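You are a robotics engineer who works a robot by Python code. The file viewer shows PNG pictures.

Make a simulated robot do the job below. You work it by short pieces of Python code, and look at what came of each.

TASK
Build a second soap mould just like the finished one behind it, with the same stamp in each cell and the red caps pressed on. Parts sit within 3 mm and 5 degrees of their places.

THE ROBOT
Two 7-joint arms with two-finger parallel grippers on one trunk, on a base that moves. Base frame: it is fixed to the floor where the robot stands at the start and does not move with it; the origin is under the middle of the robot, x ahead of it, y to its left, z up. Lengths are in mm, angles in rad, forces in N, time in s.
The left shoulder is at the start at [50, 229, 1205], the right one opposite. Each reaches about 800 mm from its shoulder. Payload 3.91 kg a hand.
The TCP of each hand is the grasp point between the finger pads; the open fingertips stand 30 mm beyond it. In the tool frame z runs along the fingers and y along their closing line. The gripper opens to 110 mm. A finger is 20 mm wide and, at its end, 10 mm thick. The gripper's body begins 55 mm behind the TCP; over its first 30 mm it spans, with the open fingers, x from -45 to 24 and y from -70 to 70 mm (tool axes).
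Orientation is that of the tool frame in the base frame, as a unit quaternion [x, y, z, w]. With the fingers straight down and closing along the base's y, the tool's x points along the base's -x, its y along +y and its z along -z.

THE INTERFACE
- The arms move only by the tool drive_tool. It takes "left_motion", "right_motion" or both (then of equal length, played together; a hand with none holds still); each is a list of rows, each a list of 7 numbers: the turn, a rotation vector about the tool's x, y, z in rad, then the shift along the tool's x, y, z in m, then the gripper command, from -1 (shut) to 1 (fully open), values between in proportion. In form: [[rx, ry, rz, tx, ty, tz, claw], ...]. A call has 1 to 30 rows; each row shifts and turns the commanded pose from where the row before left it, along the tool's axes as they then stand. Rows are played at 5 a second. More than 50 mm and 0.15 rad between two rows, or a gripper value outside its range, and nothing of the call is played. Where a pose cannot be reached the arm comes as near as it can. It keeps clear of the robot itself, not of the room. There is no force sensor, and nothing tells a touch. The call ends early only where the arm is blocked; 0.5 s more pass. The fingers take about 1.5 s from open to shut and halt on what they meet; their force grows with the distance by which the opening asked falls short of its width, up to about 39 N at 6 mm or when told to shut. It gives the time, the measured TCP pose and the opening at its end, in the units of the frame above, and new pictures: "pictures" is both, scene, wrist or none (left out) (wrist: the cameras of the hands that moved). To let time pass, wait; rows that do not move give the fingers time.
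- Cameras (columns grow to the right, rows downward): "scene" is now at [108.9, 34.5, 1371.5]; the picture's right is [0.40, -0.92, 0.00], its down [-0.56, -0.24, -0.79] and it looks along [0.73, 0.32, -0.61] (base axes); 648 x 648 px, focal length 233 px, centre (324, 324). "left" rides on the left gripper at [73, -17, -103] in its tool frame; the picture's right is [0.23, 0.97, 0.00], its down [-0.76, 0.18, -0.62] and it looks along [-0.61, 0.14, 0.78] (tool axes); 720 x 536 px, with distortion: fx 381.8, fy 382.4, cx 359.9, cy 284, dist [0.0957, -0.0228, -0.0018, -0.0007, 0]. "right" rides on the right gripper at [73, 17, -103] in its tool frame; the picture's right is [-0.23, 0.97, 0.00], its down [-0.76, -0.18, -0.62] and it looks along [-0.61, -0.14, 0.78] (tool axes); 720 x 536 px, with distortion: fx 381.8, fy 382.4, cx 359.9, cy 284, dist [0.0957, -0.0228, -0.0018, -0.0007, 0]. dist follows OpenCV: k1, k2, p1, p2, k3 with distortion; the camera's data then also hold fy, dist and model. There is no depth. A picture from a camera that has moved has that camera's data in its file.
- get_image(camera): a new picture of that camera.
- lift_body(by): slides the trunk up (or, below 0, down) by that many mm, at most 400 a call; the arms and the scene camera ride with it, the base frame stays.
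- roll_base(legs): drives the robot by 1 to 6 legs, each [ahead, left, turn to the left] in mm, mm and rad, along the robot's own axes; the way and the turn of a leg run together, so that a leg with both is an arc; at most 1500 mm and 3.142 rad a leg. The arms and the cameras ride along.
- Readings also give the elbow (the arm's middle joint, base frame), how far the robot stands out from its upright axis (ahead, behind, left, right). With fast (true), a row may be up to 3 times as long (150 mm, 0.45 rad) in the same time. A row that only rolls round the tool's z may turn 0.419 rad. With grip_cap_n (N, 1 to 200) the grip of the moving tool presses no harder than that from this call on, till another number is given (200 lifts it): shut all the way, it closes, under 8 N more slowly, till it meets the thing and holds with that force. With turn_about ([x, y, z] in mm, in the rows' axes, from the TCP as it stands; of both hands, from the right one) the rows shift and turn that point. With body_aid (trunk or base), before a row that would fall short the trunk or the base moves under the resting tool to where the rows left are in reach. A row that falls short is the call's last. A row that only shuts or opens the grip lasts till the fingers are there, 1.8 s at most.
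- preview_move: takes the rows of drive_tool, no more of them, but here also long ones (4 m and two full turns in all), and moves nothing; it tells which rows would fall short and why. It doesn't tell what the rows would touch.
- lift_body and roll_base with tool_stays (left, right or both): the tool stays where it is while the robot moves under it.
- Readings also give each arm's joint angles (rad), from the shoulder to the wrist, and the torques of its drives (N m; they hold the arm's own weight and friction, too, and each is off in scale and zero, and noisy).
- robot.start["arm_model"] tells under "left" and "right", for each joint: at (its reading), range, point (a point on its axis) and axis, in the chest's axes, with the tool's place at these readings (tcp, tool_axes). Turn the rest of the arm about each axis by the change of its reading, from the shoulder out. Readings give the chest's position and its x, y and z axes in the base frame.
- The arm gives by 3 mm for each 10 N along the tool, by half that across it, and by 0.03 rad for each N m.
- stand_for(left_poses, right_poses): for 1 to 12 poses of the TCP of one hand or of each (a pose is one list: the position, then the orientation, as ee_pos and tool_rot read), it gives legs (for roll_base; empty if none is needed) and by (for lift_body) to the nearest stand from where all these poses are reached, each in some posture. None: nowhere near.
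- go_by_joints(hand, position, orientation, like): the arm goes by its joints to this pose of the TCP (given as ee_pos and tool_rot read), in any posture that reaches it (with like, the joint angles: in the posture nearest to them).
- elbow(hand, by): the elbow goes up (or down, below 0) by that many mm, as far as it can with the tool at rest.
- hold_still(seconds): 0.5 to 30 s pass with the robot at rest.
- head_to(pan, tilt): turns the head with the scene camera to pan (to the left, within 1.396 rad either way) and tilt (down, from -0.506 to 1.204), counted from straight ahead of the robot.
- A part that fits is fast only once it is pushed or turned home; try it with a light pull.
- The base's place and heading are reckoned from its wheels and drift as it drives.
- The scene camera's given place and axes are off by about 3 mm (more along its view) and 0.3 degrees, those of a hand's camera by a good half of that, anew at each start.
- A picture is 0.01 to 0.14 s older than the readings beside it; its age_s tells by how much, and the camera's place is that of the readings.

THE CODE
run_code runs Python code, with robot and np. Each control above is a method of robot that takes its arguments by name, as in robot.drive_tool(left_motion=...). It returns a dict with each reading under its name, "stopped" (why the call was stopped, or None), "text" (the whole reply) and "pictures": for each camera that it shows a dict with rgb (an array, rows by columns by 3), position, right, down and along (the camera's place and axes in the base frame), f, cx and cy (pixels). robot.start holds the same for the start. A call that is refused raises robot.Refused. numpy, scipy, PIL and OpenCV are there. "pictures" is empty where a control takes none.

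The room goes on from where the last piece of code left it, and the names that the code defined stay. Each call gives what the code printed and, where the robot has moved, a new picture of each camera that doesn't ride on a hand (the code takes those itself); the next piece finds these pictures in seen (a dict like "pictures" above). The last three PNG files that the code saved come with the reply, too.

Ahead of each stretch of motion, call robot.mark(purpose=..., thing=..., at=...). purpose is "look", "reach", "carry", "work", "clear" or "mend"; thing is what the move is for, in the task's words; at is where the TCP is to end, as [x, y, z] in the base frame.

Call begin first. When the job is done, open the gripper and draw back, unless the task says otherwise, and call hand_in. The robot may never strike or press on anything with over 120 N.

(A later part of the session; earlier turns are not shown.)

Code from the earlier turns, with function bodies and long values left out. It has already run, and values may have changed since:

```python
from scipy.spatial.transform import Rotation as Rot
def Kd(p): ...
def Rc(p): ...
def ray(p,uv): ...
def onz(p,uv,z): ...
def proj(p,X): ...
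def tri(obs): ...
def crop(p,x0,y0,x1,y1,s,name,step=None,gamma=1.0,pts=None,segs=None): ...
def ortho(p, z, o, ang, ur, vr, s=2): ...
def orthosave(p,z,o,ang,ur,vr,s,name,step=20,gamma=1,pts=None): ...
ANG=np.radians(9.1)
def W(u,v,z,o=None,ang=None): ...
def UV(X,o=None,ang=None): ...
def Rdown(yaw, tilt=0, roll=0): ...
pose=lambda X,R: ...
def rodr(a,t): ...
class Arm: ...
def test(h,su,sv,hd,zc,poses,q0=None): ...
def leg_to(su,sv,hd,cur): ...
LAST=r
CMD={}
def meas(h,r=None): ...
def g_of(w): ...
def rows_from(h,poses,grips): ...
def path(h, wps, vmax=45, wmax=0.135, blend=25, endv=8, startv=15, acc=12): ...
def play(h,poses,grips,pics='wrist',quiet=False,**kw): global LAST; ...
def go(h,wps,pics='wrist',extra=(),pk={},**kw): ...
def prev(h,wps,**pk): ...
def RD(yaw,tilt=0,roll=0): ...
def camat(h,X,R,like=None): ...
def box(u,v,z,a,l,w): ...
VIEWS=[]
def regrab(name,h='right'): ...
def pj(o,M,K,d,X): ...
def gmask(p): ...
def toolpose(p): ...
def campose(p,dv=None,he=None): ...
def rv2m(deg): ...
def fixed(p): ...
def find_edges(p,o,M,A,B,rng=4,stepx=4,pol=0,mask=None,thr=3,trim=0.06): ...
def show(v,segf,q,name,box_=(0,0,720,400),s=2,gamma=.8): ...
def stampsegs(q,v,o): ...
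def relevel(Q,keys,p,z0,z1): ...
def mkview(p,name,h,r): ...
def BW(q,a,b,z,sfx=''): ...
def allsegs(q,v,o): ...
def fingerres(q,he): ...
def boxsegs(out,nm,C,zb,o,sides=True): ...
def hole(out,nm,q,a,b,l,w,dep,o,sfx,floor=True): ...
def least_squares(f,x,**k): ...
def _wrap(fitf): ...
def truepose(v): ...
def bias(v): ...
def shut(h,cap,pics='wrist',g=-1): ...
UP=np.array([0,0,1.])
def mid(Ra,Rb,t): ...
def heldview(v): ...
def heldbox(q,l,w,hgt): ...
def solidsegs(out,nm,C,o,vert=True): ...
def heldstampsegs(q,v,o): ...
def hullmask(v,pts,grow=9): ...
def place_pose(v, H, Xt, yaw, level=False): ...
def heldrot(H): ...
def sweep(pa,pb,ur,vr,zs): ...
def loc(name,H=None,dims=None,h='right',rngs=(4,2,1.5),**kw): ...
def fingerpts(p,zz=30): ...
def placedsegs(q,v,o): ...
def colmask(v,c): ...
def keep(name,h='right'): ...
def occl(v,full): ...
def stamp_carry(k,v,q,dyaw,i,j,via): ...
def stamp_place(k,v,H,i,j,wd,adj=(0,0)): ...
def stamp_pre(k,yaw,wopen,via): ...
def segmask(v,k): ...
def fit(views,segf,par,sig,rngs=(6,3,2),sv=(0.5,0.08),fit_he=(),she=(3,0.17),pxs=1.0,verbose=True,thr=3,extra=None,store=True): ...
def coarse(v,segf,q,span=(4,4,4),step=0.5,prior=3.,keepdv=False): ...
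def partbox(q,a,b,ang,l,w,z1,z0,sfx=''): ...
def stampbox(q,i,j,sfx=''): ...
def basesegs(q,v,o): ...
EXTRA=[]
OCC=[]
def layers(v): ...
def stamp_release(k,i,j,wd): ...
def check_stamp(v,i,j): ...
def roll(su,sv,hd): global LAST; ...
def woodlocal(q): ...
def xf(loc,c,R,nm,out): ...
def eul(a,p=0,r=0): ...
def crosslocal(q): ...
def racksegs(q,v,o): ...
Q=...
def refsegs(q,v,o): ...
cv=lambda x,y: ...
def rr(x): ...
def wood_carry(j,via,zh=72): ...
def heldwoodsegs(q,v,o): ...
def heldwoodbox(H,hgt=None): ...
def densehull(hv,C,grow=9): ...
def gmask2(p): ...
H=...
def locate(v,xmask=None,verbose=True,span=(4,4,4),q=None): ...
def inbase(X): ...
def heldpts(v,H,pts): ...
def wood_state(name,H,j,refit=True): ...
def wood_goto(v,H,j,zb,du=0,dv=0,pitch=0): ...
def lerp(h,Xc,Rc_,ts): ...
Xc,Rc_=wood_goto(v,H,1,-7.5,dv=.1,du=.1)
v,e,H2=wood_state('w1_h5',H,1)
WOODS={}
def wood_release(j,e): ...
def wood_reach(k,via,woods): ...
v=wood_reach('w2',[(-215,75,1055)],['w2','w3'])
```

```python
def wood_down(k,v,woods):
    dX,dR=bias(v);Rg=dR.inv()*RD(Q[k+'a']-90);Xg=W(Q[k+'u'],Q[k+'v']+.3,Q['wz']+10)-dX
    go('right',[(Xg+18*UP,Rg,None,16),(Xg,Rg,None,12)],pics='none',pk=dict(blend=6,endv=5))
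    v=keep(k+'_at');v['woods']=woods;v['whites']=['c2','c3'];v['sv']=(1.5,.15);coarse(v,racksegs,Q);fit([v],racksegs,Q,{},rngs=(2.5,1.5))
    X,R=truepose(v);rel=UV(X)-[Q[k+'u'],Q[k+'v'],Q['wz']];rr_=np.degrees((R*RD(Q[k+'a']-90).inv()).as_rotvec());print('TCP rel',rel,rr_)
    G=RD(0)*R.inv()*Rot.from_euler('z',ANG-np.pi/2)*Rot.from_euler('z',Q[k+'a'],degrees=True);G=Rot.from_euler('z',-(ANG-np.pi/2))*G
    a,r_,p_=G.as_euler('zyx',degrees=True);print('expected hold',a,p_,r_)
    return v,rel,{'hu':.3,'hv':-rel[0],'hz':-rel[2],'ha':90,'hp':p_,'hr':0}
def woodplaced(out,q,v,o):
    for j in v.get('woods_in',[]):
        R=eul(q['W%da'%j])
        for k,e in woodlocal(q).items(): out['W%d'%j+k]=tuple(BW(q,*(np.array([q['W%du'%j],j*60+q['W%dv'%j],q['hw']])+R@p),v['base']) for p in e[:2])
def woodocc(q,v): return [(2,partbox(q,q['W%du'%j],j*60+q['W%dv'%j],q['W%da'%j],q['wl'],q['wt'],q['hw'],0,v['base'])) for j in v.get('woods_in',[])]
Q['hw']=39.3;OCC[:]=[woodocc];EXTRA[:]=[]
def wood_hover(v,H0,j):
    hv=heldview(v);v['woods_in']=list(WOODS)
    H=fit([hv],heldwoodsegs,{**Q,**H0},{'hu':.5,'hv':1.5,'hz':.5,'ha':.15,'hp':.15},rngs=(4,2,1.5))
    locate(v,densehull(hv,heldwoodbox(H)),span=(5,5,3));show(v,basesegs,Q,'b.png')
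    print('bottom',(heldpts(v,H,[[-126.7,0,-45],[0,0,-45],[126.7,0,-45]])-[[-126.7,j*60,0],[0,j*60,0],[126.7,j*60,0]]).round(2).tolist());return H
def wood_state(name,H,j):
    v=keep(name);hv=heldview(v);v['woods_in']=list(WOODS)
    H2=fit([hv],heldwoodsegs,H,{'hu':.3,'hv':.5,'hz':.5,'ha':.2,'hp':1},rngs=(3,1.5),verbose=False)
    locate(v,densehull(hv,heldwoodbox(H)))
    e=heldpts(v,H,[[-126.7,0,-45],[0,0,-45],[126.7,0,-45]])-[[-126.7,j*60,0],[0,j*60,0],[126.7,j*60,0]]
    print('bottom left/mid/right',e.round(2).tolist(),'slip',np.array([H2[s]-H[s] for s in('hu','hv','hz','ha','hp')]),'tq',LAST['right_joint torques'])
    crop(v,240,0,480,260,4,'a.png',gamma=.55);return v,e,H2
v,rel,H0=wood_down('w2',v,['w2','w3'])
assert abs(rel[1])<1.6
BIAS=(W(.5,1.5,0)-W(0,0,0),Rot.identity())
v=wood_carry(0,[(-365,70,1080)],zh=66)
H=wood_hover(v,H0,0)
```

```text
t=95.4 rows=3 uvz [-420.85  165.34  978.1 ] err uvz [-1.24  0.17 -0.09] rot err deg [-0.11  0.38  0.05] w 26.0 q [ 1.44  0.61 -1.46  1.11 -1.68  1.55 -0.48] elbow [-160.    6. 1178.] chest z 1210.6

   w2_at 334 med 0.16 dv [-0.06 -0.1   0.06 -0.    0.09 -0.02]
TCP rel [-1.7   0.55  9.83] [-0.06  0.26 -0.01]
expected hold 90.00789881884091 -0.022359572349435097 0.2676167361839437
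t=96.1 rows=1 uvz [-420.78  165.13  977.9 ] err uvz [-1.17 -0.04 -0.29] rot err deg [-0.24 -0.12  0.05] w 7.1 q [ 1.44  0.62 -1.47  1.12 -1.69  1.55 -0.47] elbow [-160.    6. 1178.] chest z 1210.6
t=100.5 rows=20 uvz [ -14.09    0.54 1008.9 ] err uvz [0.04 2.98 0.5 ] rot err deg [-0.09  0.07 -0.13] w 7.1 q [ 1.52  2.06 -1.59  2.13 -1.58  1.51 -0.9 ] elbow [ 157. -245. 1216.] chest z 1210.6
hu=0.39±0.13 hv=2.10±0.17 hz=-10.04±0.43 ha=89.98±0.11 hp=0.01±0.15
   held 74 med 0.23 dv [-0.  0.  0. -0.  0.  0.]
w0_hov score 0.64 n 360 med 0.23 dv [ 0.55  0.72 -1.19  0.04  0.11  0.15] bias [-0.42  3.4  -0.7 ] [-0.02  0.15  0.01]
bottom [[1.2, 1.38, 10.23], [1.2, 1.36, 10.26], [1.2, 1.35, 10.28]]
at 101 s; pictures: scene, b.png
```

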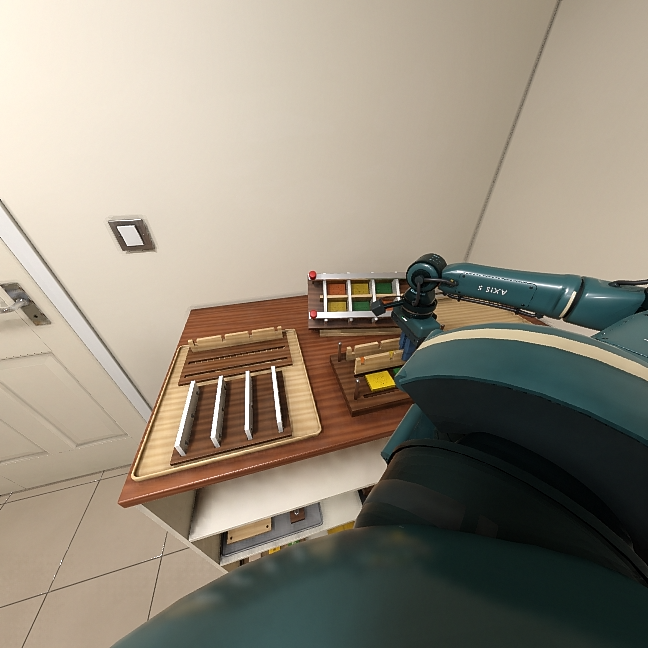

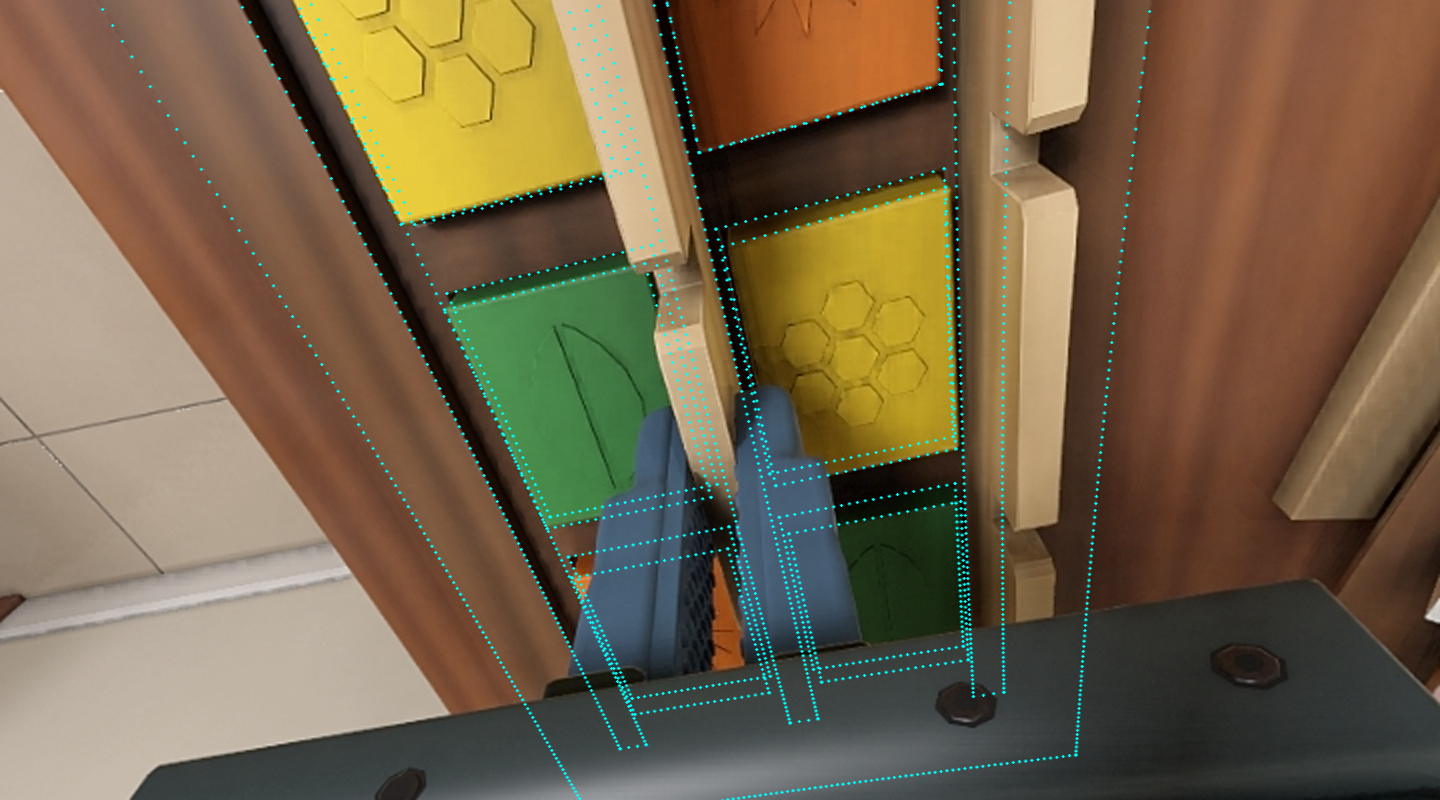

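```python
EXTRA[:]=[woodplaced]
Q=fit([v],basesegs,Q,{'W1u':.5,'W1v':.5,'W1a':.15,'hw':.5},rngs=(3,1.5))
def wood_insert(v,H,j):
    nm='w%d_'%j
    Xc,Rc_=wood_goto(v,H,j,2.0);play('right',[(Xc+z*UP,Rc_) for z in(5,2,0)],[-1]*3,pics='none',quiet=True)
    v,e,H2=wood_state(nm+'a',H,j)
    if abs(e[1,0])>1.3 or abs(e[:,1]).max()>1.4:
        Xc,Rc_=wood_goto(v,H,j,1.5);play('right',lerp('right',Xc,Rc_,(.6,1)),[-1]*2,pics='none',quiet=True);v,e,H2=wood_state(nm+'b',H,j)
    Xc,Rc_=wood_goto(v,H,j,-2.5,dv=.1);z0=CMD['right'][0][2]-Xc[2]
    play('right',[(Xc+z*z0*UP,Rc_) for z in(.8,.4,0)],[-1]*3,pics='none',quiet=True)
    return wood_state(nm+'c',H,j)
def wood_seat(v,H,j):
    Xc,Rc_=wood_goto(v,H,j,-7.2,dv=.1);play('right',lerp('right',Xc,Rc_,(.5,1)),[-1]*2,pics='none',quiet=True)
    return wood_state('w%d_seat'%j,H,j)
v,e,H2=wood_insert(v,H,0)
```

```text
W1u=0.34±0.16 W1v=0.71±0.14 W1a=0.02±0.08 hw=39.73±0.33
   w0_hov 475 med 0.19 dv [ 0.63  0.71 -1.19  0.05  0.15  0.16]
corr [-1.2  -1.58 -8.26] [ 0.03 -0.18  0.  ]
w0_a score 0.62 n 474 med 0.16 dv [ 1.86  0.72 -0.12  0.04  0.03  0.19] bias [-0.33  1.85 -0.77] [-0.06  0.25  0.02]
bottom left/mid/right [[0.1, -1.69, 1.86], [0.1, -1.69, 1.93], [0.1, -1.69, 2.0]] slip [ 0.05  0.13 -0.03  0.03  0.61] tq [-0.12, -0.8, 5.71, 1.32, 0.04, 0.21, 0.01]
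corr [-0.07  1.62 -0.43] [ 0.04 -0.07 -0.  ]
w0_b score 0.66 n 470 med 0.18 dv [ 0.68  0.57 -0.37  0.09  0.07  0.16] bias [-0.42  1.34 -0.77] [-0.07  0.37  0.  ]
bottom left/mid/right [[-0.09, -0.59, 1.5], [-0.09, -0.63, 1.5], [-0.09, -0.66, 1.49]] slip [ 0.05  0.13 -0.03  0.03  0.59] tq [-0.63, -1.25, 5.77, 0.69, -0.01, 0.27, 0.07]
corr [ 0.09  0.61 -4.  ] [ 0.02 -0.12  0.02]
w0_c score 0.65 n 477 med 0.17 dv [ 1.09  1.08 -0.98 -0.03  0.1   0.18] bias [-0.79  0.76  0.77] [ 0.22 -0.06 -0.13]
bottom left/mid/right [[-0.59, 0.26, -0.49], [-0.59, -0.03, -0.97], [-0.59, -0.32, -1.45]] slip [ 0.04  0.15 -0.    0.01  0.61] tq [-0.22, -1.55, 4.55, 1.35, 0.23, 0.27, -0.03]
at 103 s; pictures: scene, a.png
```

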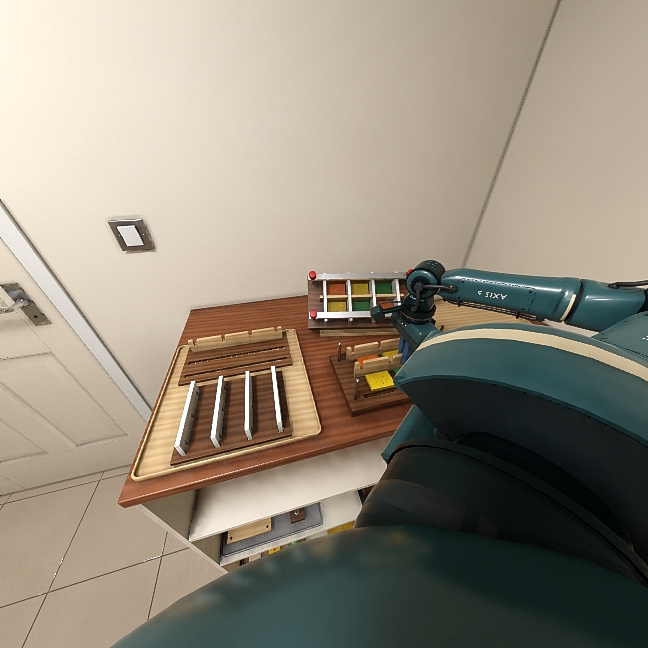

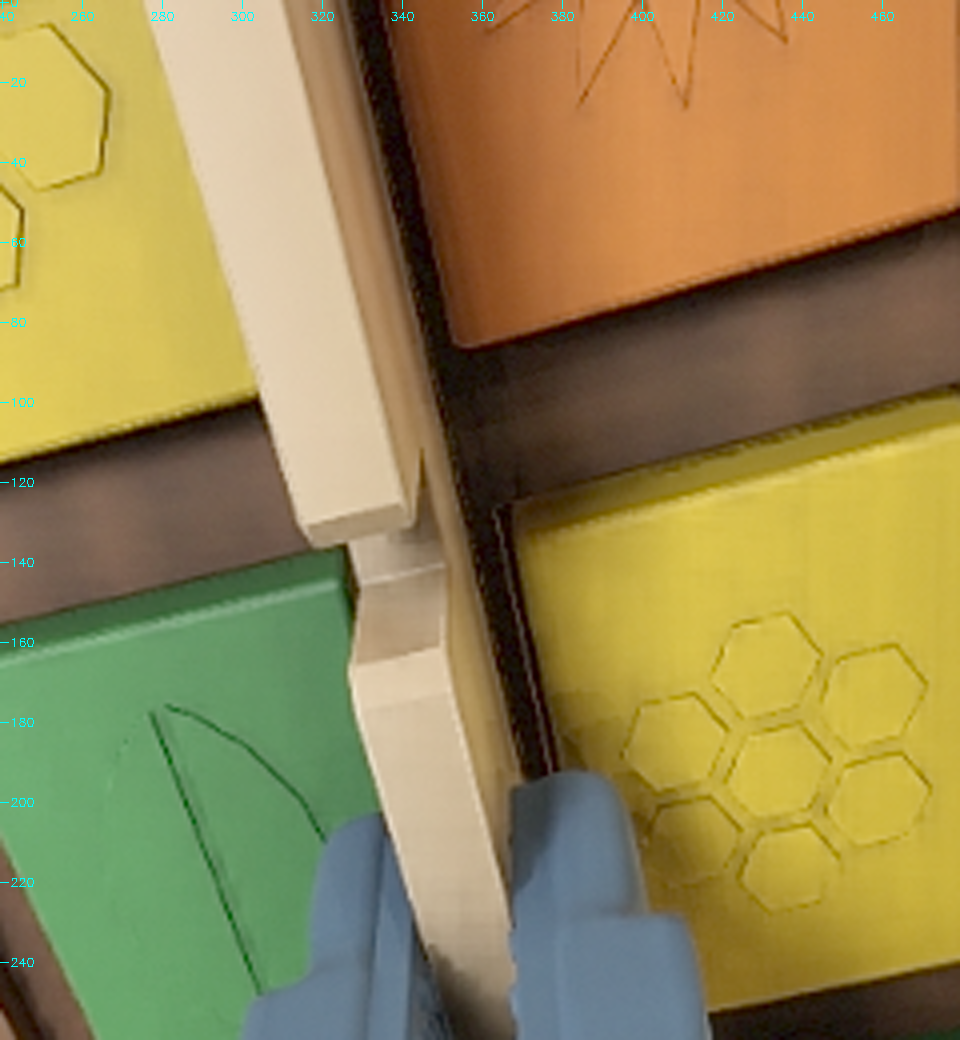

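```python
Xc,Rc_=wood_goto(v,H,0,-2.6,dv=.25,du=.35)
play('right',lerp('right',Xc,Rc_,(.6,1)),[-1]*2,pics='none',quiet=True)
v,e,H2=wood_state('w0_d',H,0)
```

```text
corr [ 0.72  0.73 -1.64] [-0.29  0.42  0.13]
w0_d score 0.65 n 471 med 0.18 dv [ 1.39  0.63 -1.   -0.01  0.04  0.2 ] bias [-1.    1.12  0.99] [0.73 0.24 0.01]
bottom left/mid/right [[-0.38, 0.13, -1.18], [-0.38, 0.43, -2.39], [-0.39, 0.73, -3.6]] slip [0.04 0.25 0.03 0.   0.47] tq [-1.36, -2.5, 5.13, 1.76, -0.06, 0.26, -0.1]
at 103 s; pictures: scene, a.png
```

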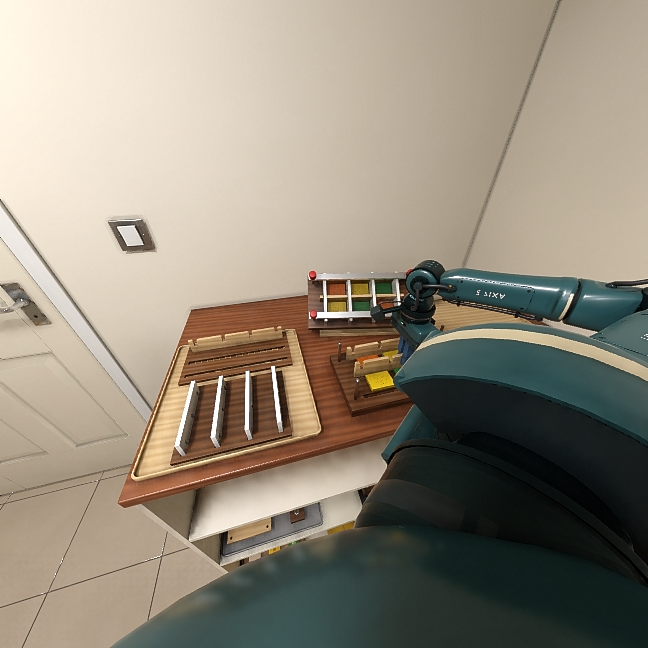

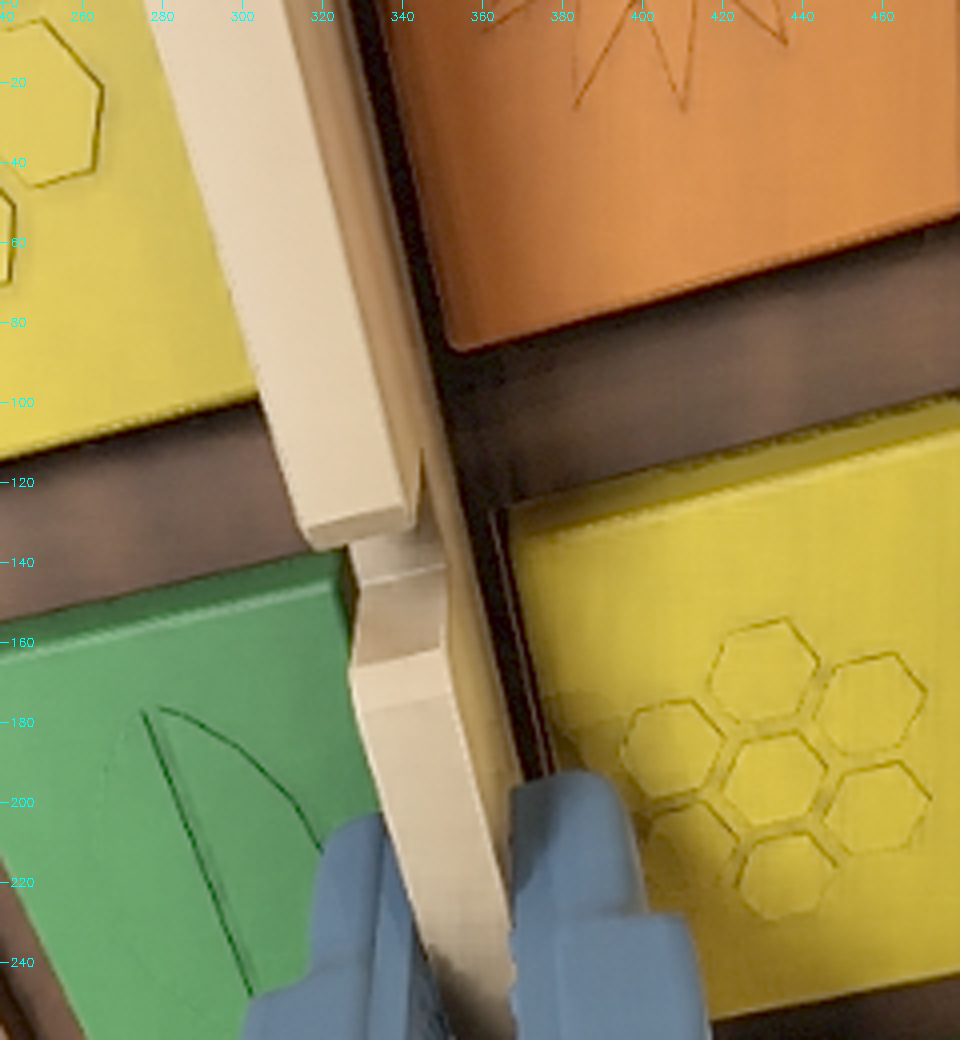

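```python
X0,Ra=CMD['right'];Xc=X0+W(1.1,-.1,0)-W(0,0,0)
play('right',lerp('right',Xc,Ra,(.6,1)),[-1]*2,pics='none',quiet=True)
v,e,H2=wood_state('w0_e',H,0)
```

```text
w0_e score 0.63 n 471 med 0.17 dv [ 1.35  0.68 -0.22  0.08  0.    0.25] bias [-1.31  1.16 -0.43] [0.21 0.25 0.14]
bottom left/mid/right [[0.9, -0.33, -3.71], [0.9, 0.27, -3.8], [0.89, 0.86, -3.89]] slip [ 0.03  0.27  0.05 -0.02  0.52] tq [0.03, -2.19, 6.11, 0.65, -0.13, 0.18, -0.15]
at 104 s; pictures: scene, a.png
```

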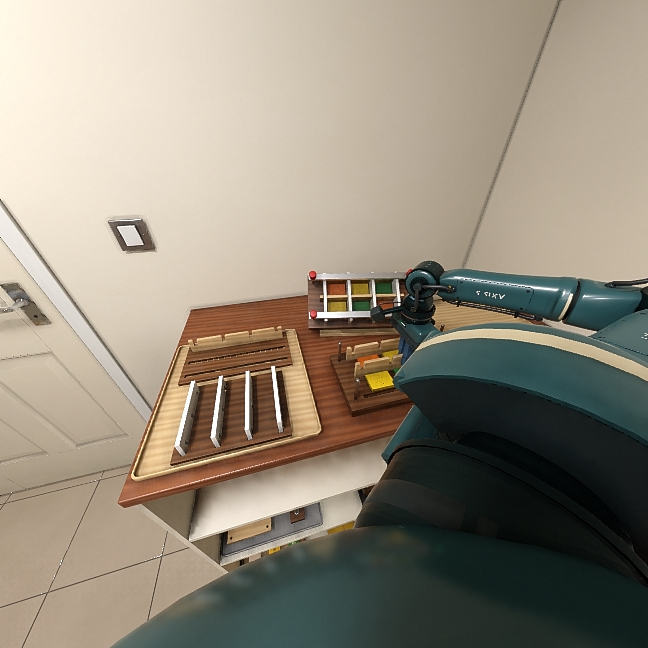

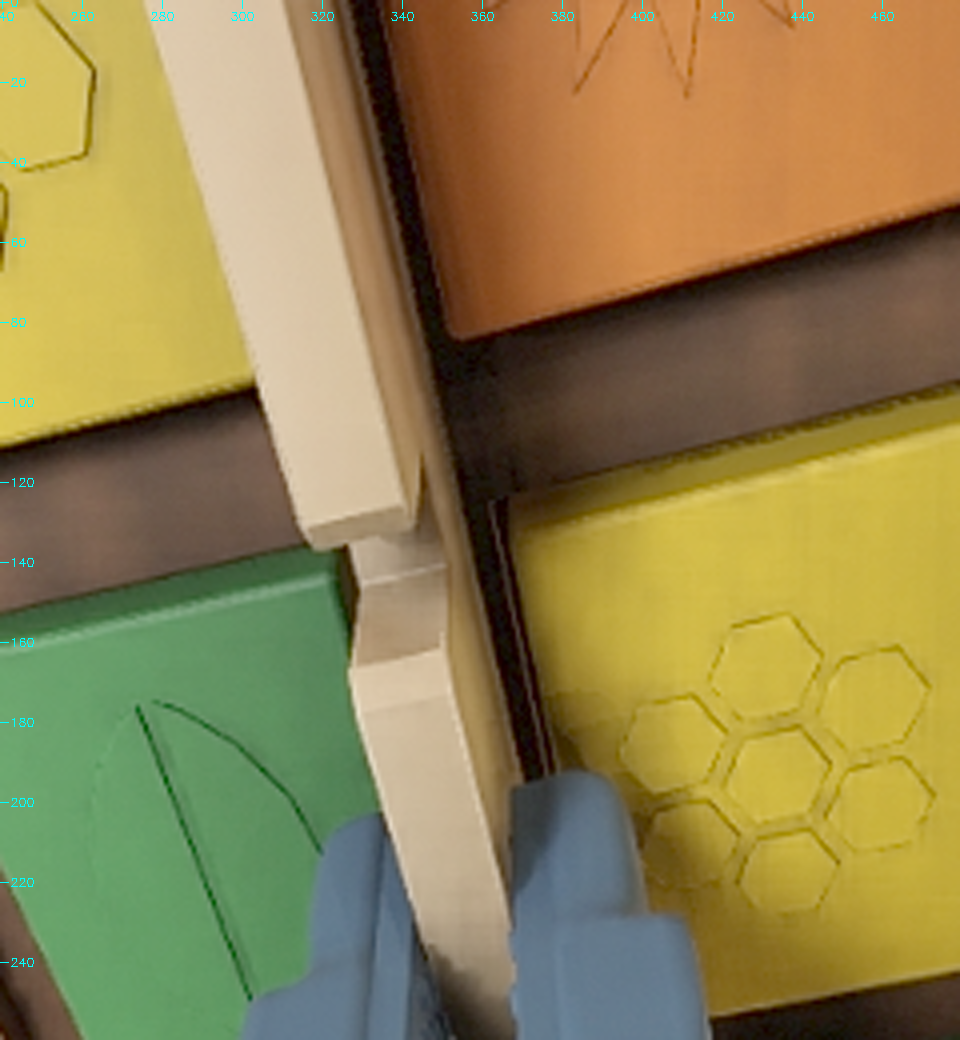

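```python
def wood_seat(v,H,j):
    Xc,Rc_=wood_goto(v,H,j,-7.0,dv=.25,du=.4);play('right',lerp('right',Xc,Rc_,(.5,1)),[-1]*2,pics='none',quiet=True)
    return wood_state('w%d_seat'%j,H,j)
v,e,H2=wood_seat(v,H,0)
assert e[:,2].max()<-4.7
vr=wood_release(0,e)
v=wood_reach('w3',[(-215,65,1055)],['w3'])
```

```text
corr [-0.53 -0.3  -3.2 ] [ 0.01 -0.31 -0.27]
w0_seat score 0.64 n 472 med 0.17 dv [ 1.53  0.58 -0.12 -0.07  0.01  0.14] bias [-1.73  1.32  1.16] [-0.21  0.06  0.26]
bottom left/mid/right [[0.42, 0.25, -6.37], [0.41, 0.53, -5.39], [0.41, 0.82, -4.41]] slip [ 0.06  0.27  0.02 -0.01  0.59] tq [-0.73, -1.55, 5.29, 1.1, -0.02, 0.05, 0.0]
Traceback (most recent call last):
  File "code72", line 6, in <module>
    assert e[:,2].max()<-4.7
           ^^^^^^^^^^^^^^^^^
AssertionError
at 105 s; pictures: scene, a.png
```

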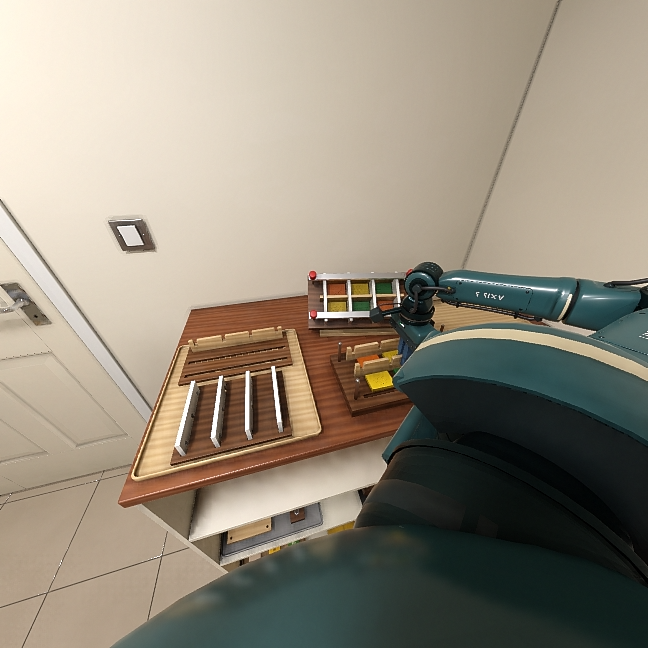

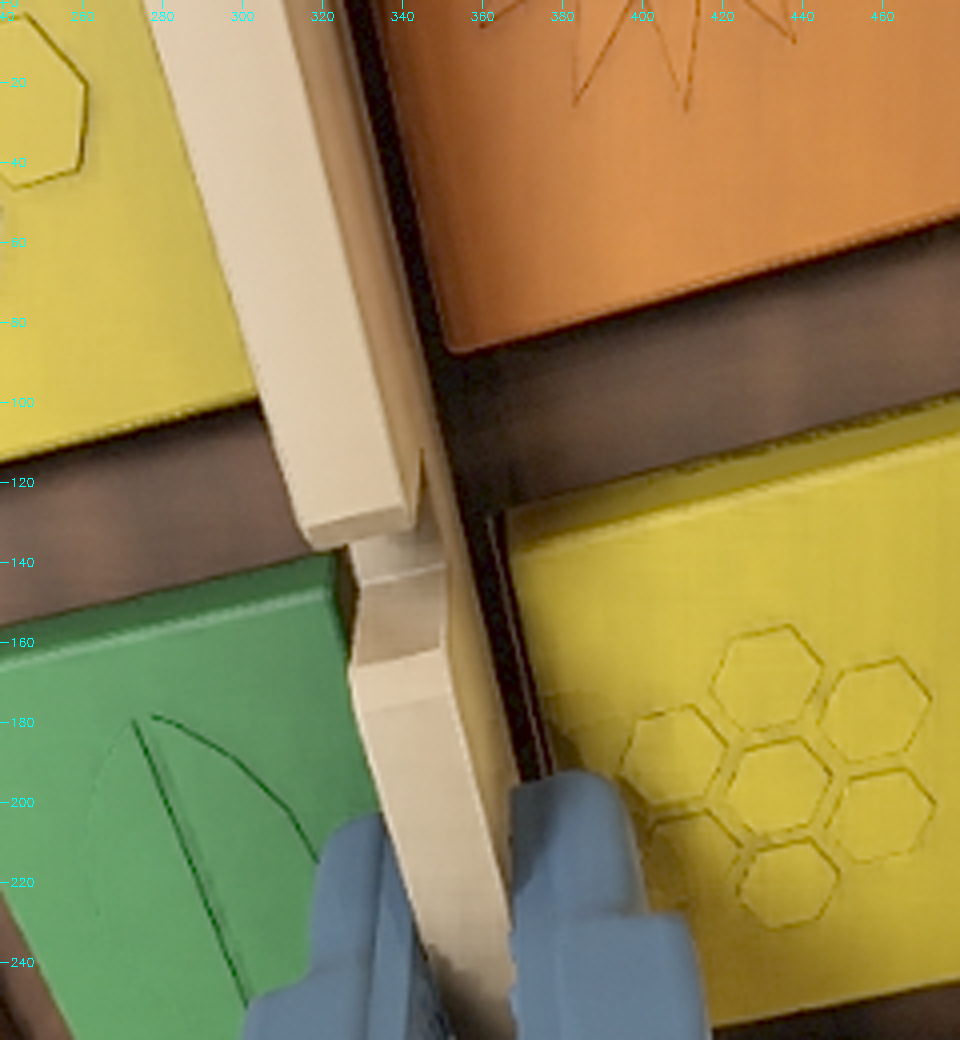

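```python
vr=wood_release(0,e)
v=wood_reach('w3',[(-215,65,1055)],['w3'])
```

```text
t=105.2 rows=2 uvz [-15.47  -2.38 991.9 ] err uvz [-1.45 -0.91 -0.18] rot err deg [-0.35 -0.04  0.15] w 24.3 q [ 1.5   2.06 -1.63  2.14 -1.62  1.45 -0.89] elbow [ 157. -246. 1222.] chest z 1210.6
t=108.9 rows=15 uvz [-418.08  211.08 1014.9 ] err uvz [-0.01  1.02  0.96] rot err deg [0.   0.   0.11] w 25.2 q [ 1.5   0.5  -1.41  0.8  -1.71  1.62 -0.69] elbow [-199.    5. 1191.] chest z 1211.7
(array([-0.5,  1. ,  0.5]), 0.88)

   w3_pre 178 med 0.13 dv [-0.39  0.81 -0.17 -0.02  0.03 -0.03]
TCP rel [ 0.2  -1.45 46.95] [ 0.05 -0.    0.12]
at 109 s; pictures: scene, b.png, a.png
```

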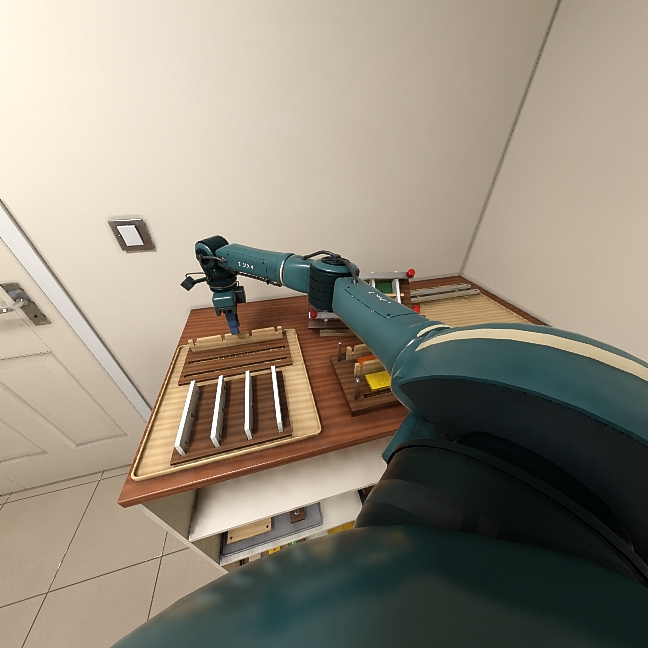

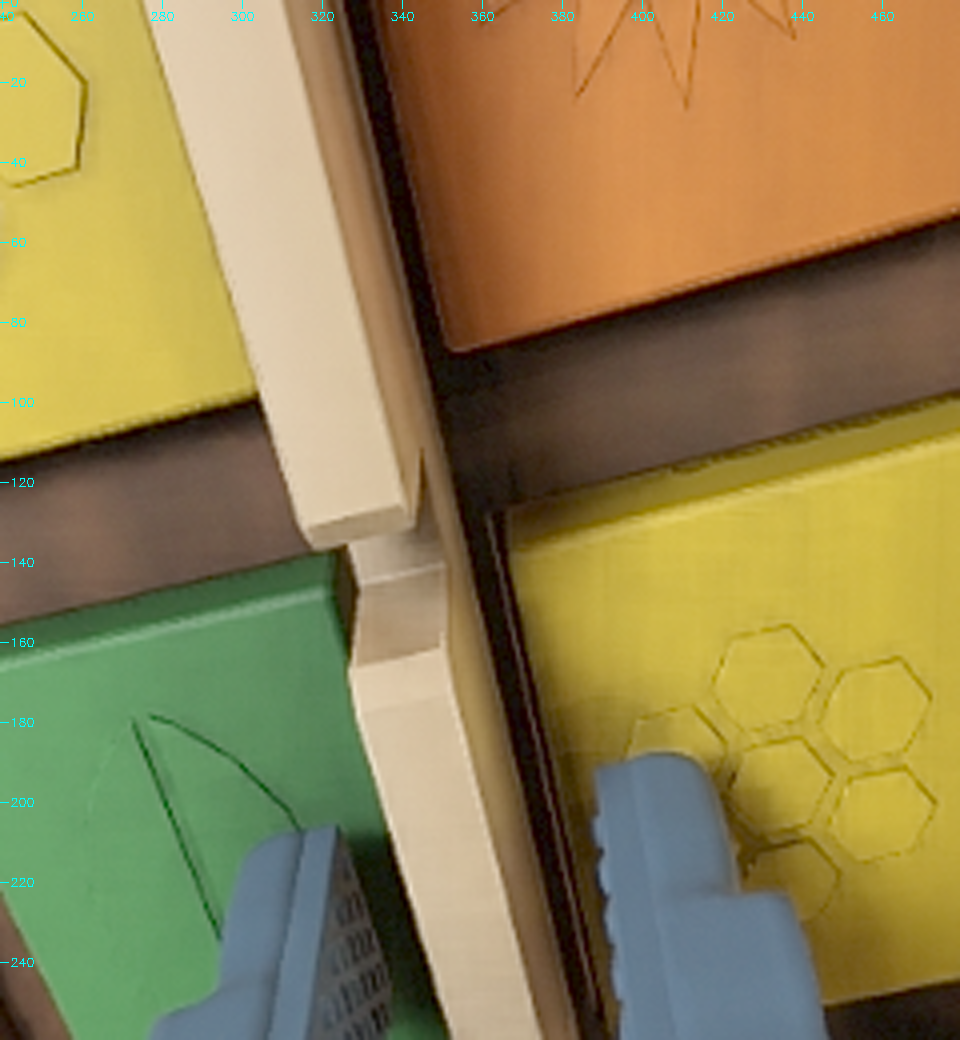

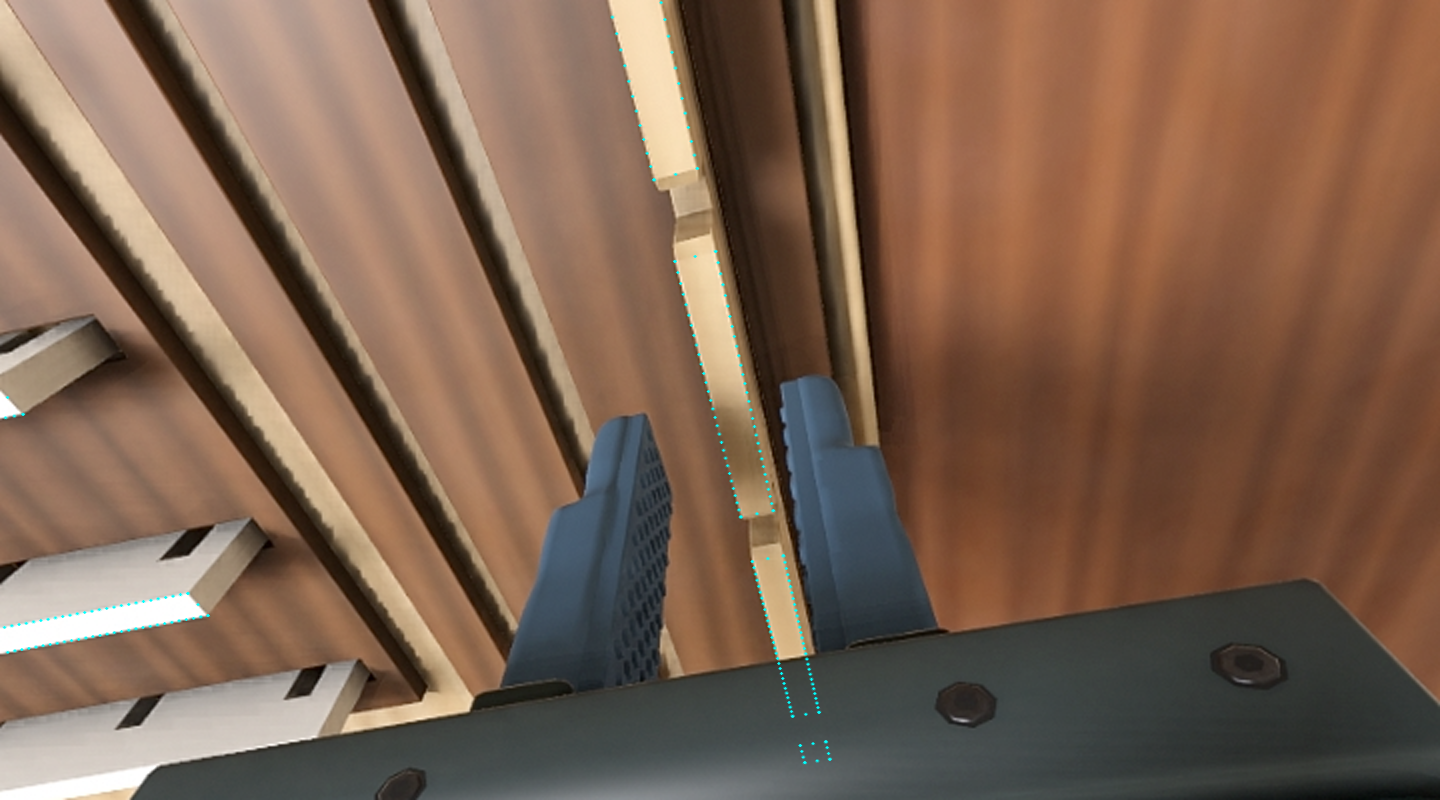

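```python
prev('right',[(W(-419,212,1060),RD(-90),None),(W(-365,60,1080),RD(-90),None),(W(-14,-62,1082),RD(-90),None),(W(-14,-62,990),RD(-90),None)])
v,rel,H0=wood_down('w3',v,['w3'])
assert abs(rel[1])<1.6
BIAS=(W(.6,1.5,0)-W(0,0,0),Rot.identity())
v=wood_carry(-1,[(-375,65,1080)],zh=66)
H=wood_hover(v,H0,-1)
```

```text
18 every row is in reach
t=110.1 rows=3 uvz [-417.06  211.73  975.4 ] err uvz [ 1.21 -0.08 -1.59] rot err deg [ 0.12  0.08 -0.18] w 25.2 q [ 1.43  0.5  -1.42  0.78 -1.72  1.55 -0.69] elbow [-201.    5. 1175.] chest z 1211.7

   w3_at 145 med 0.20 dv [-0.2   1.27 -0.09  0.05  0.03  0.32]
TCP rel [ 1.22 -0.49  6.76] [ 0.09  0.08 -0.01]
expected hold 90.00497919212937 0.09762381585054743 0.06930221901487472
t=110.8 rows=1 uvz [-417.16  211.74  975.4 ] err uvz [ 1.11 -0.06 -1.59] rot err deg [ 0.12  0.08 -0.18] w 7.2 q [ 1.43  0.5  -1.42  0.78 -1.72  1.55 -0.69] elbow [-202.    4. 1176.] chest z 1211.7
t=115.4 rows=21 uvz [ -14.34  -61.71 1008.6 ] err uvz [-0.4   0.73  0.2 ] rot err deg [-0.24 -0.1   0.12] w 7.2 q [ 1.5   2.25 -1.57  2.34 -1.58  1.5  -0.89] elbow [ 161. -302. 1218.] chest z 1207.9
hu=0.39±0.13 hv=-1.33±0.15 hz=-6.98±0.43 ha=90.04±0.11 hp=0.12±0.15
   held 70 med 0.21 dv [-0.  0.  0. -0.  0. -0.]
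w-1_hov score 0.51 n 422 med 0.17 dv [ 1.72  0.46 -0.78 -0.07 -0.13  0.25] bias [-0.75  2.43 -0.09] [-0.28 -0.19  0.3 ]
bottom [[-2.3, -0.08, 12.97], [-2.3, 0.66, 13.92], [-2.31, 1.4, 14.87]]
at 115 s; pictures: scene, b.png
```

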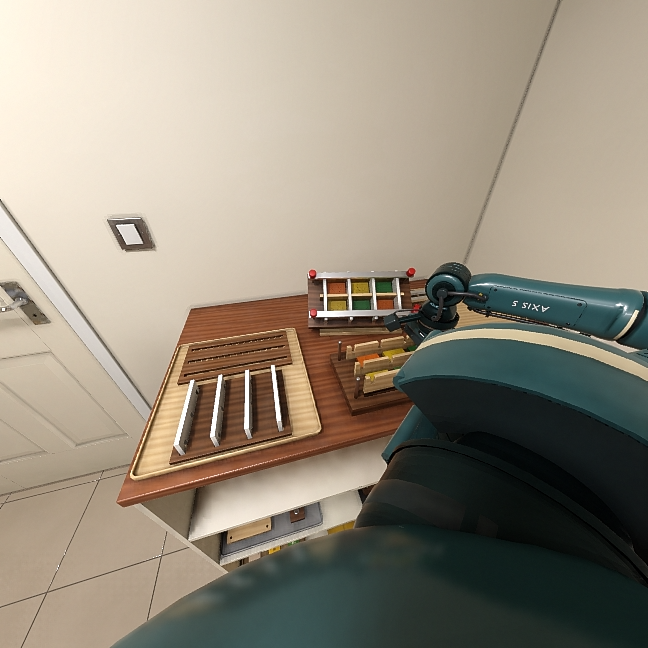

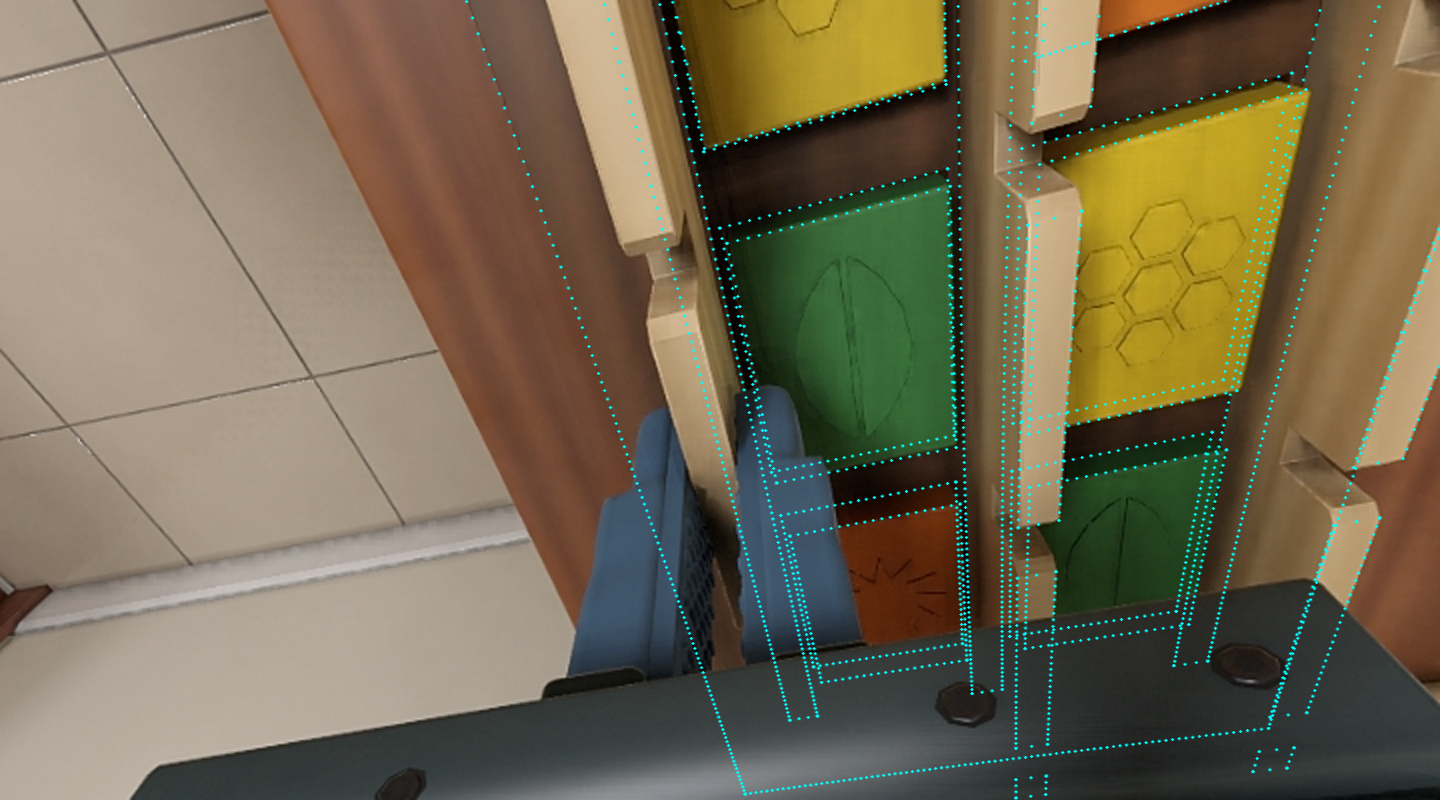

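```python
Q=fit([v]+[p for p in VIEWS if p['name'] in('w0_hov',)],basesegs,Q,{'W1u':.3,'W1v':.3,'W1a':.1,'W0u':.3,'W0v':.3,'W0a':.1,'hw':.3},rngs=(2.5,1.5))
def wood_insert(v,H,j,du=.4,dv=.25):
    nm='w%d_'%j
    Xc,Rc_=wood_goto(v,H,j,2.0,du,dv);play('right',[(Xc+z*UP,Rc_) for z in(7,3,0)],[-1]*3,pics='none',quiet=True)
    v,e,H2=wood_state(nm+'a',H,j)
    if abs(e[1,0]-du)>1.3 or abs(e[:,1]-dv).max()>1.4:
        Xc,Rc_=wood_goto(v,H,j,1.5,du,dv);play('right',lerp('right',Xc,Rc_,(.6,1)),[-1]*2,pics='none',quiet=True);v,e,H2=wood_state(nm+'b',H,j)
    Xc,Rc_=wood_goto(v,H,j,-2.8,du,dv);z0=CMD['right'][0][2]-Xc[2]
    play('right',[(Xc+z*z0*UP,Rc_) for z in(.8,.4,0)],[-1]*3,pics='none',quiet=True)
    return wood_state(nm+'c',H,j)
v,e,H2=wood_insert(v,H,-1)
```

```text
W1u=0.32±0.12 W1v=0.70±0.10 W1a=0.02±0.06 W0u=0.01±0.13 W0v=0.70±0.10 W0a=0.10±0.07 hw=39.94±0.18
   w-1_hov 428 med 0.18 dv [ 1.94  0.47 -0.44 -0.02  0.04  0.24]
   w0_hov 472 med 0.18 dv [ 0.69  0.72 -1.15  0.06  0.17  0.16]
corr [  3.07  -0.5  -12.27] [ 0.35  0.04 -0.33]
w-1_a score 0.46 n 428 med 0.26 dv [ 2.76  0.34 -0.73 -0.06 -0.    0.22] bias [0.09 2.26 0.36] [-0.14 -0.06  0.07]
bottom left/mid/right [[1.14, 0.41, 2.3], [1.14, -0.09, 2.12], [1.14, -0.6, 1.94]] slip [-0.    0.1  -0.07  0.06  0.5 ] tq [-2.6, -1.39, 4.67, 1.13, 0.02, 0.28, 0.0]
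corr [-0.82  0.39 -4.92] [-0.09  0.04  0.23]
w-1_c score 0.53 n 374 med 0.24 dv [ 1.3  -0.45 -0.91 -0.09 -0.09  0.32] bias [-0.15  1.83  1.37] [ 0.66 -0.1  -0.02]
bottom left/mid/right [[-0.54, 0.16, -0.03], [-0.56, -0.02, -1.77], [-0.57, -0.2, -3.51]] slip [-0.    0.1  -0.06  0.06  0.5 ] tq [-1.99, -1.6, 3.82, 1.67, 0.17, 0.08, 0.0]
at 117 s; pictures: scene, a.png
```

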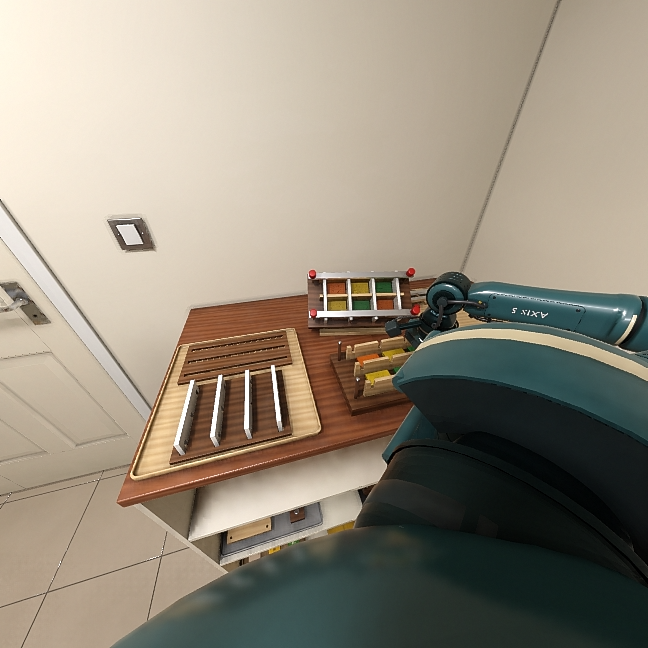

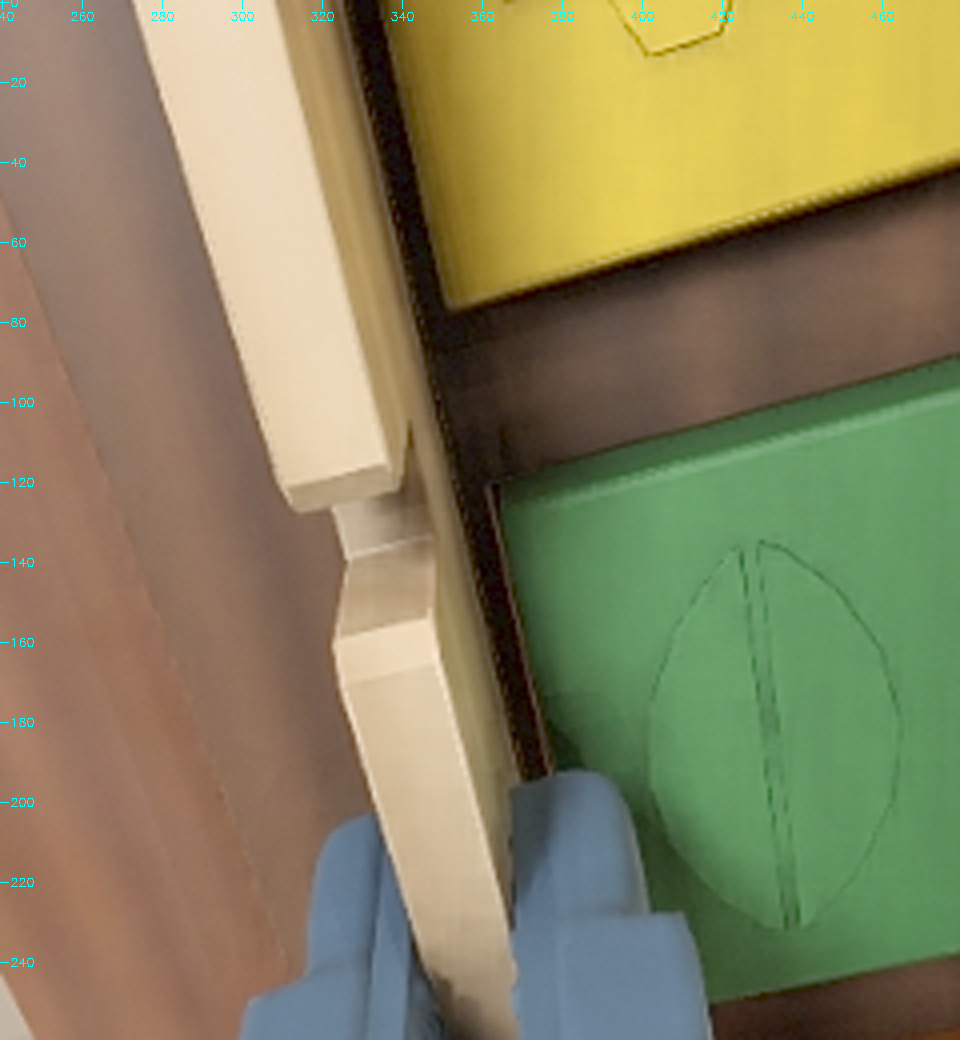

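```python
X0,Ra=CMD['right'];Xc=X0+W(1.1,.2,0)-W(0,0,0)
play('right',lerp('right',Xc,Ra,(.6,1)),[-1]*2,pics='none',quiet=True)
v,e,H2=wood_state('w-1_e',H,-1)
if e[:,2].max()<-1.5: v,e,H2=wood_seat(v,H,-1)
```

```text
w-1_e score 0.53 n 385 med 0.23 dv [ 1.58  0.52 -1.01 -0.03 -0.01  0.25] bias [-0.6   1.77 -0.93] [ 0.02 -0.14 -0.08]
bottom left/mid/right [[0.67, 0.37, -3.76], [0.67, 0.06, -4.09], [0.67, -0.25, -4.41]] slip [-0.    0.12 -0.03  0.06  0.45] tq [-2.29, -1.11, 4.99, 1.3, 0.2, 0.31, -0.06]
corr [-0.41  0.29 -2.91] [-0.16  0.08  0.14]
w-1_seat score 0.55 n 417 med 0.29 dv [ 1.23  0.3  -0.48 -0.13 -0.03  0.14] bias [-0.92  1.53  0.89] [-0.25  0.11  0.  ]
bottom left/mid/right [[0.29, -0.43, -5.69], [0.29, -0.25, -5.19], [0.29, -0.08, -4.69]] slip [-0.04  0.14 -0.01 -0.    0.55] tq [-3.1, -2.66, 4.52, 1.18, 0.27, 0.14, -0.03]
at 119 s; pictures: scene, a.png
```

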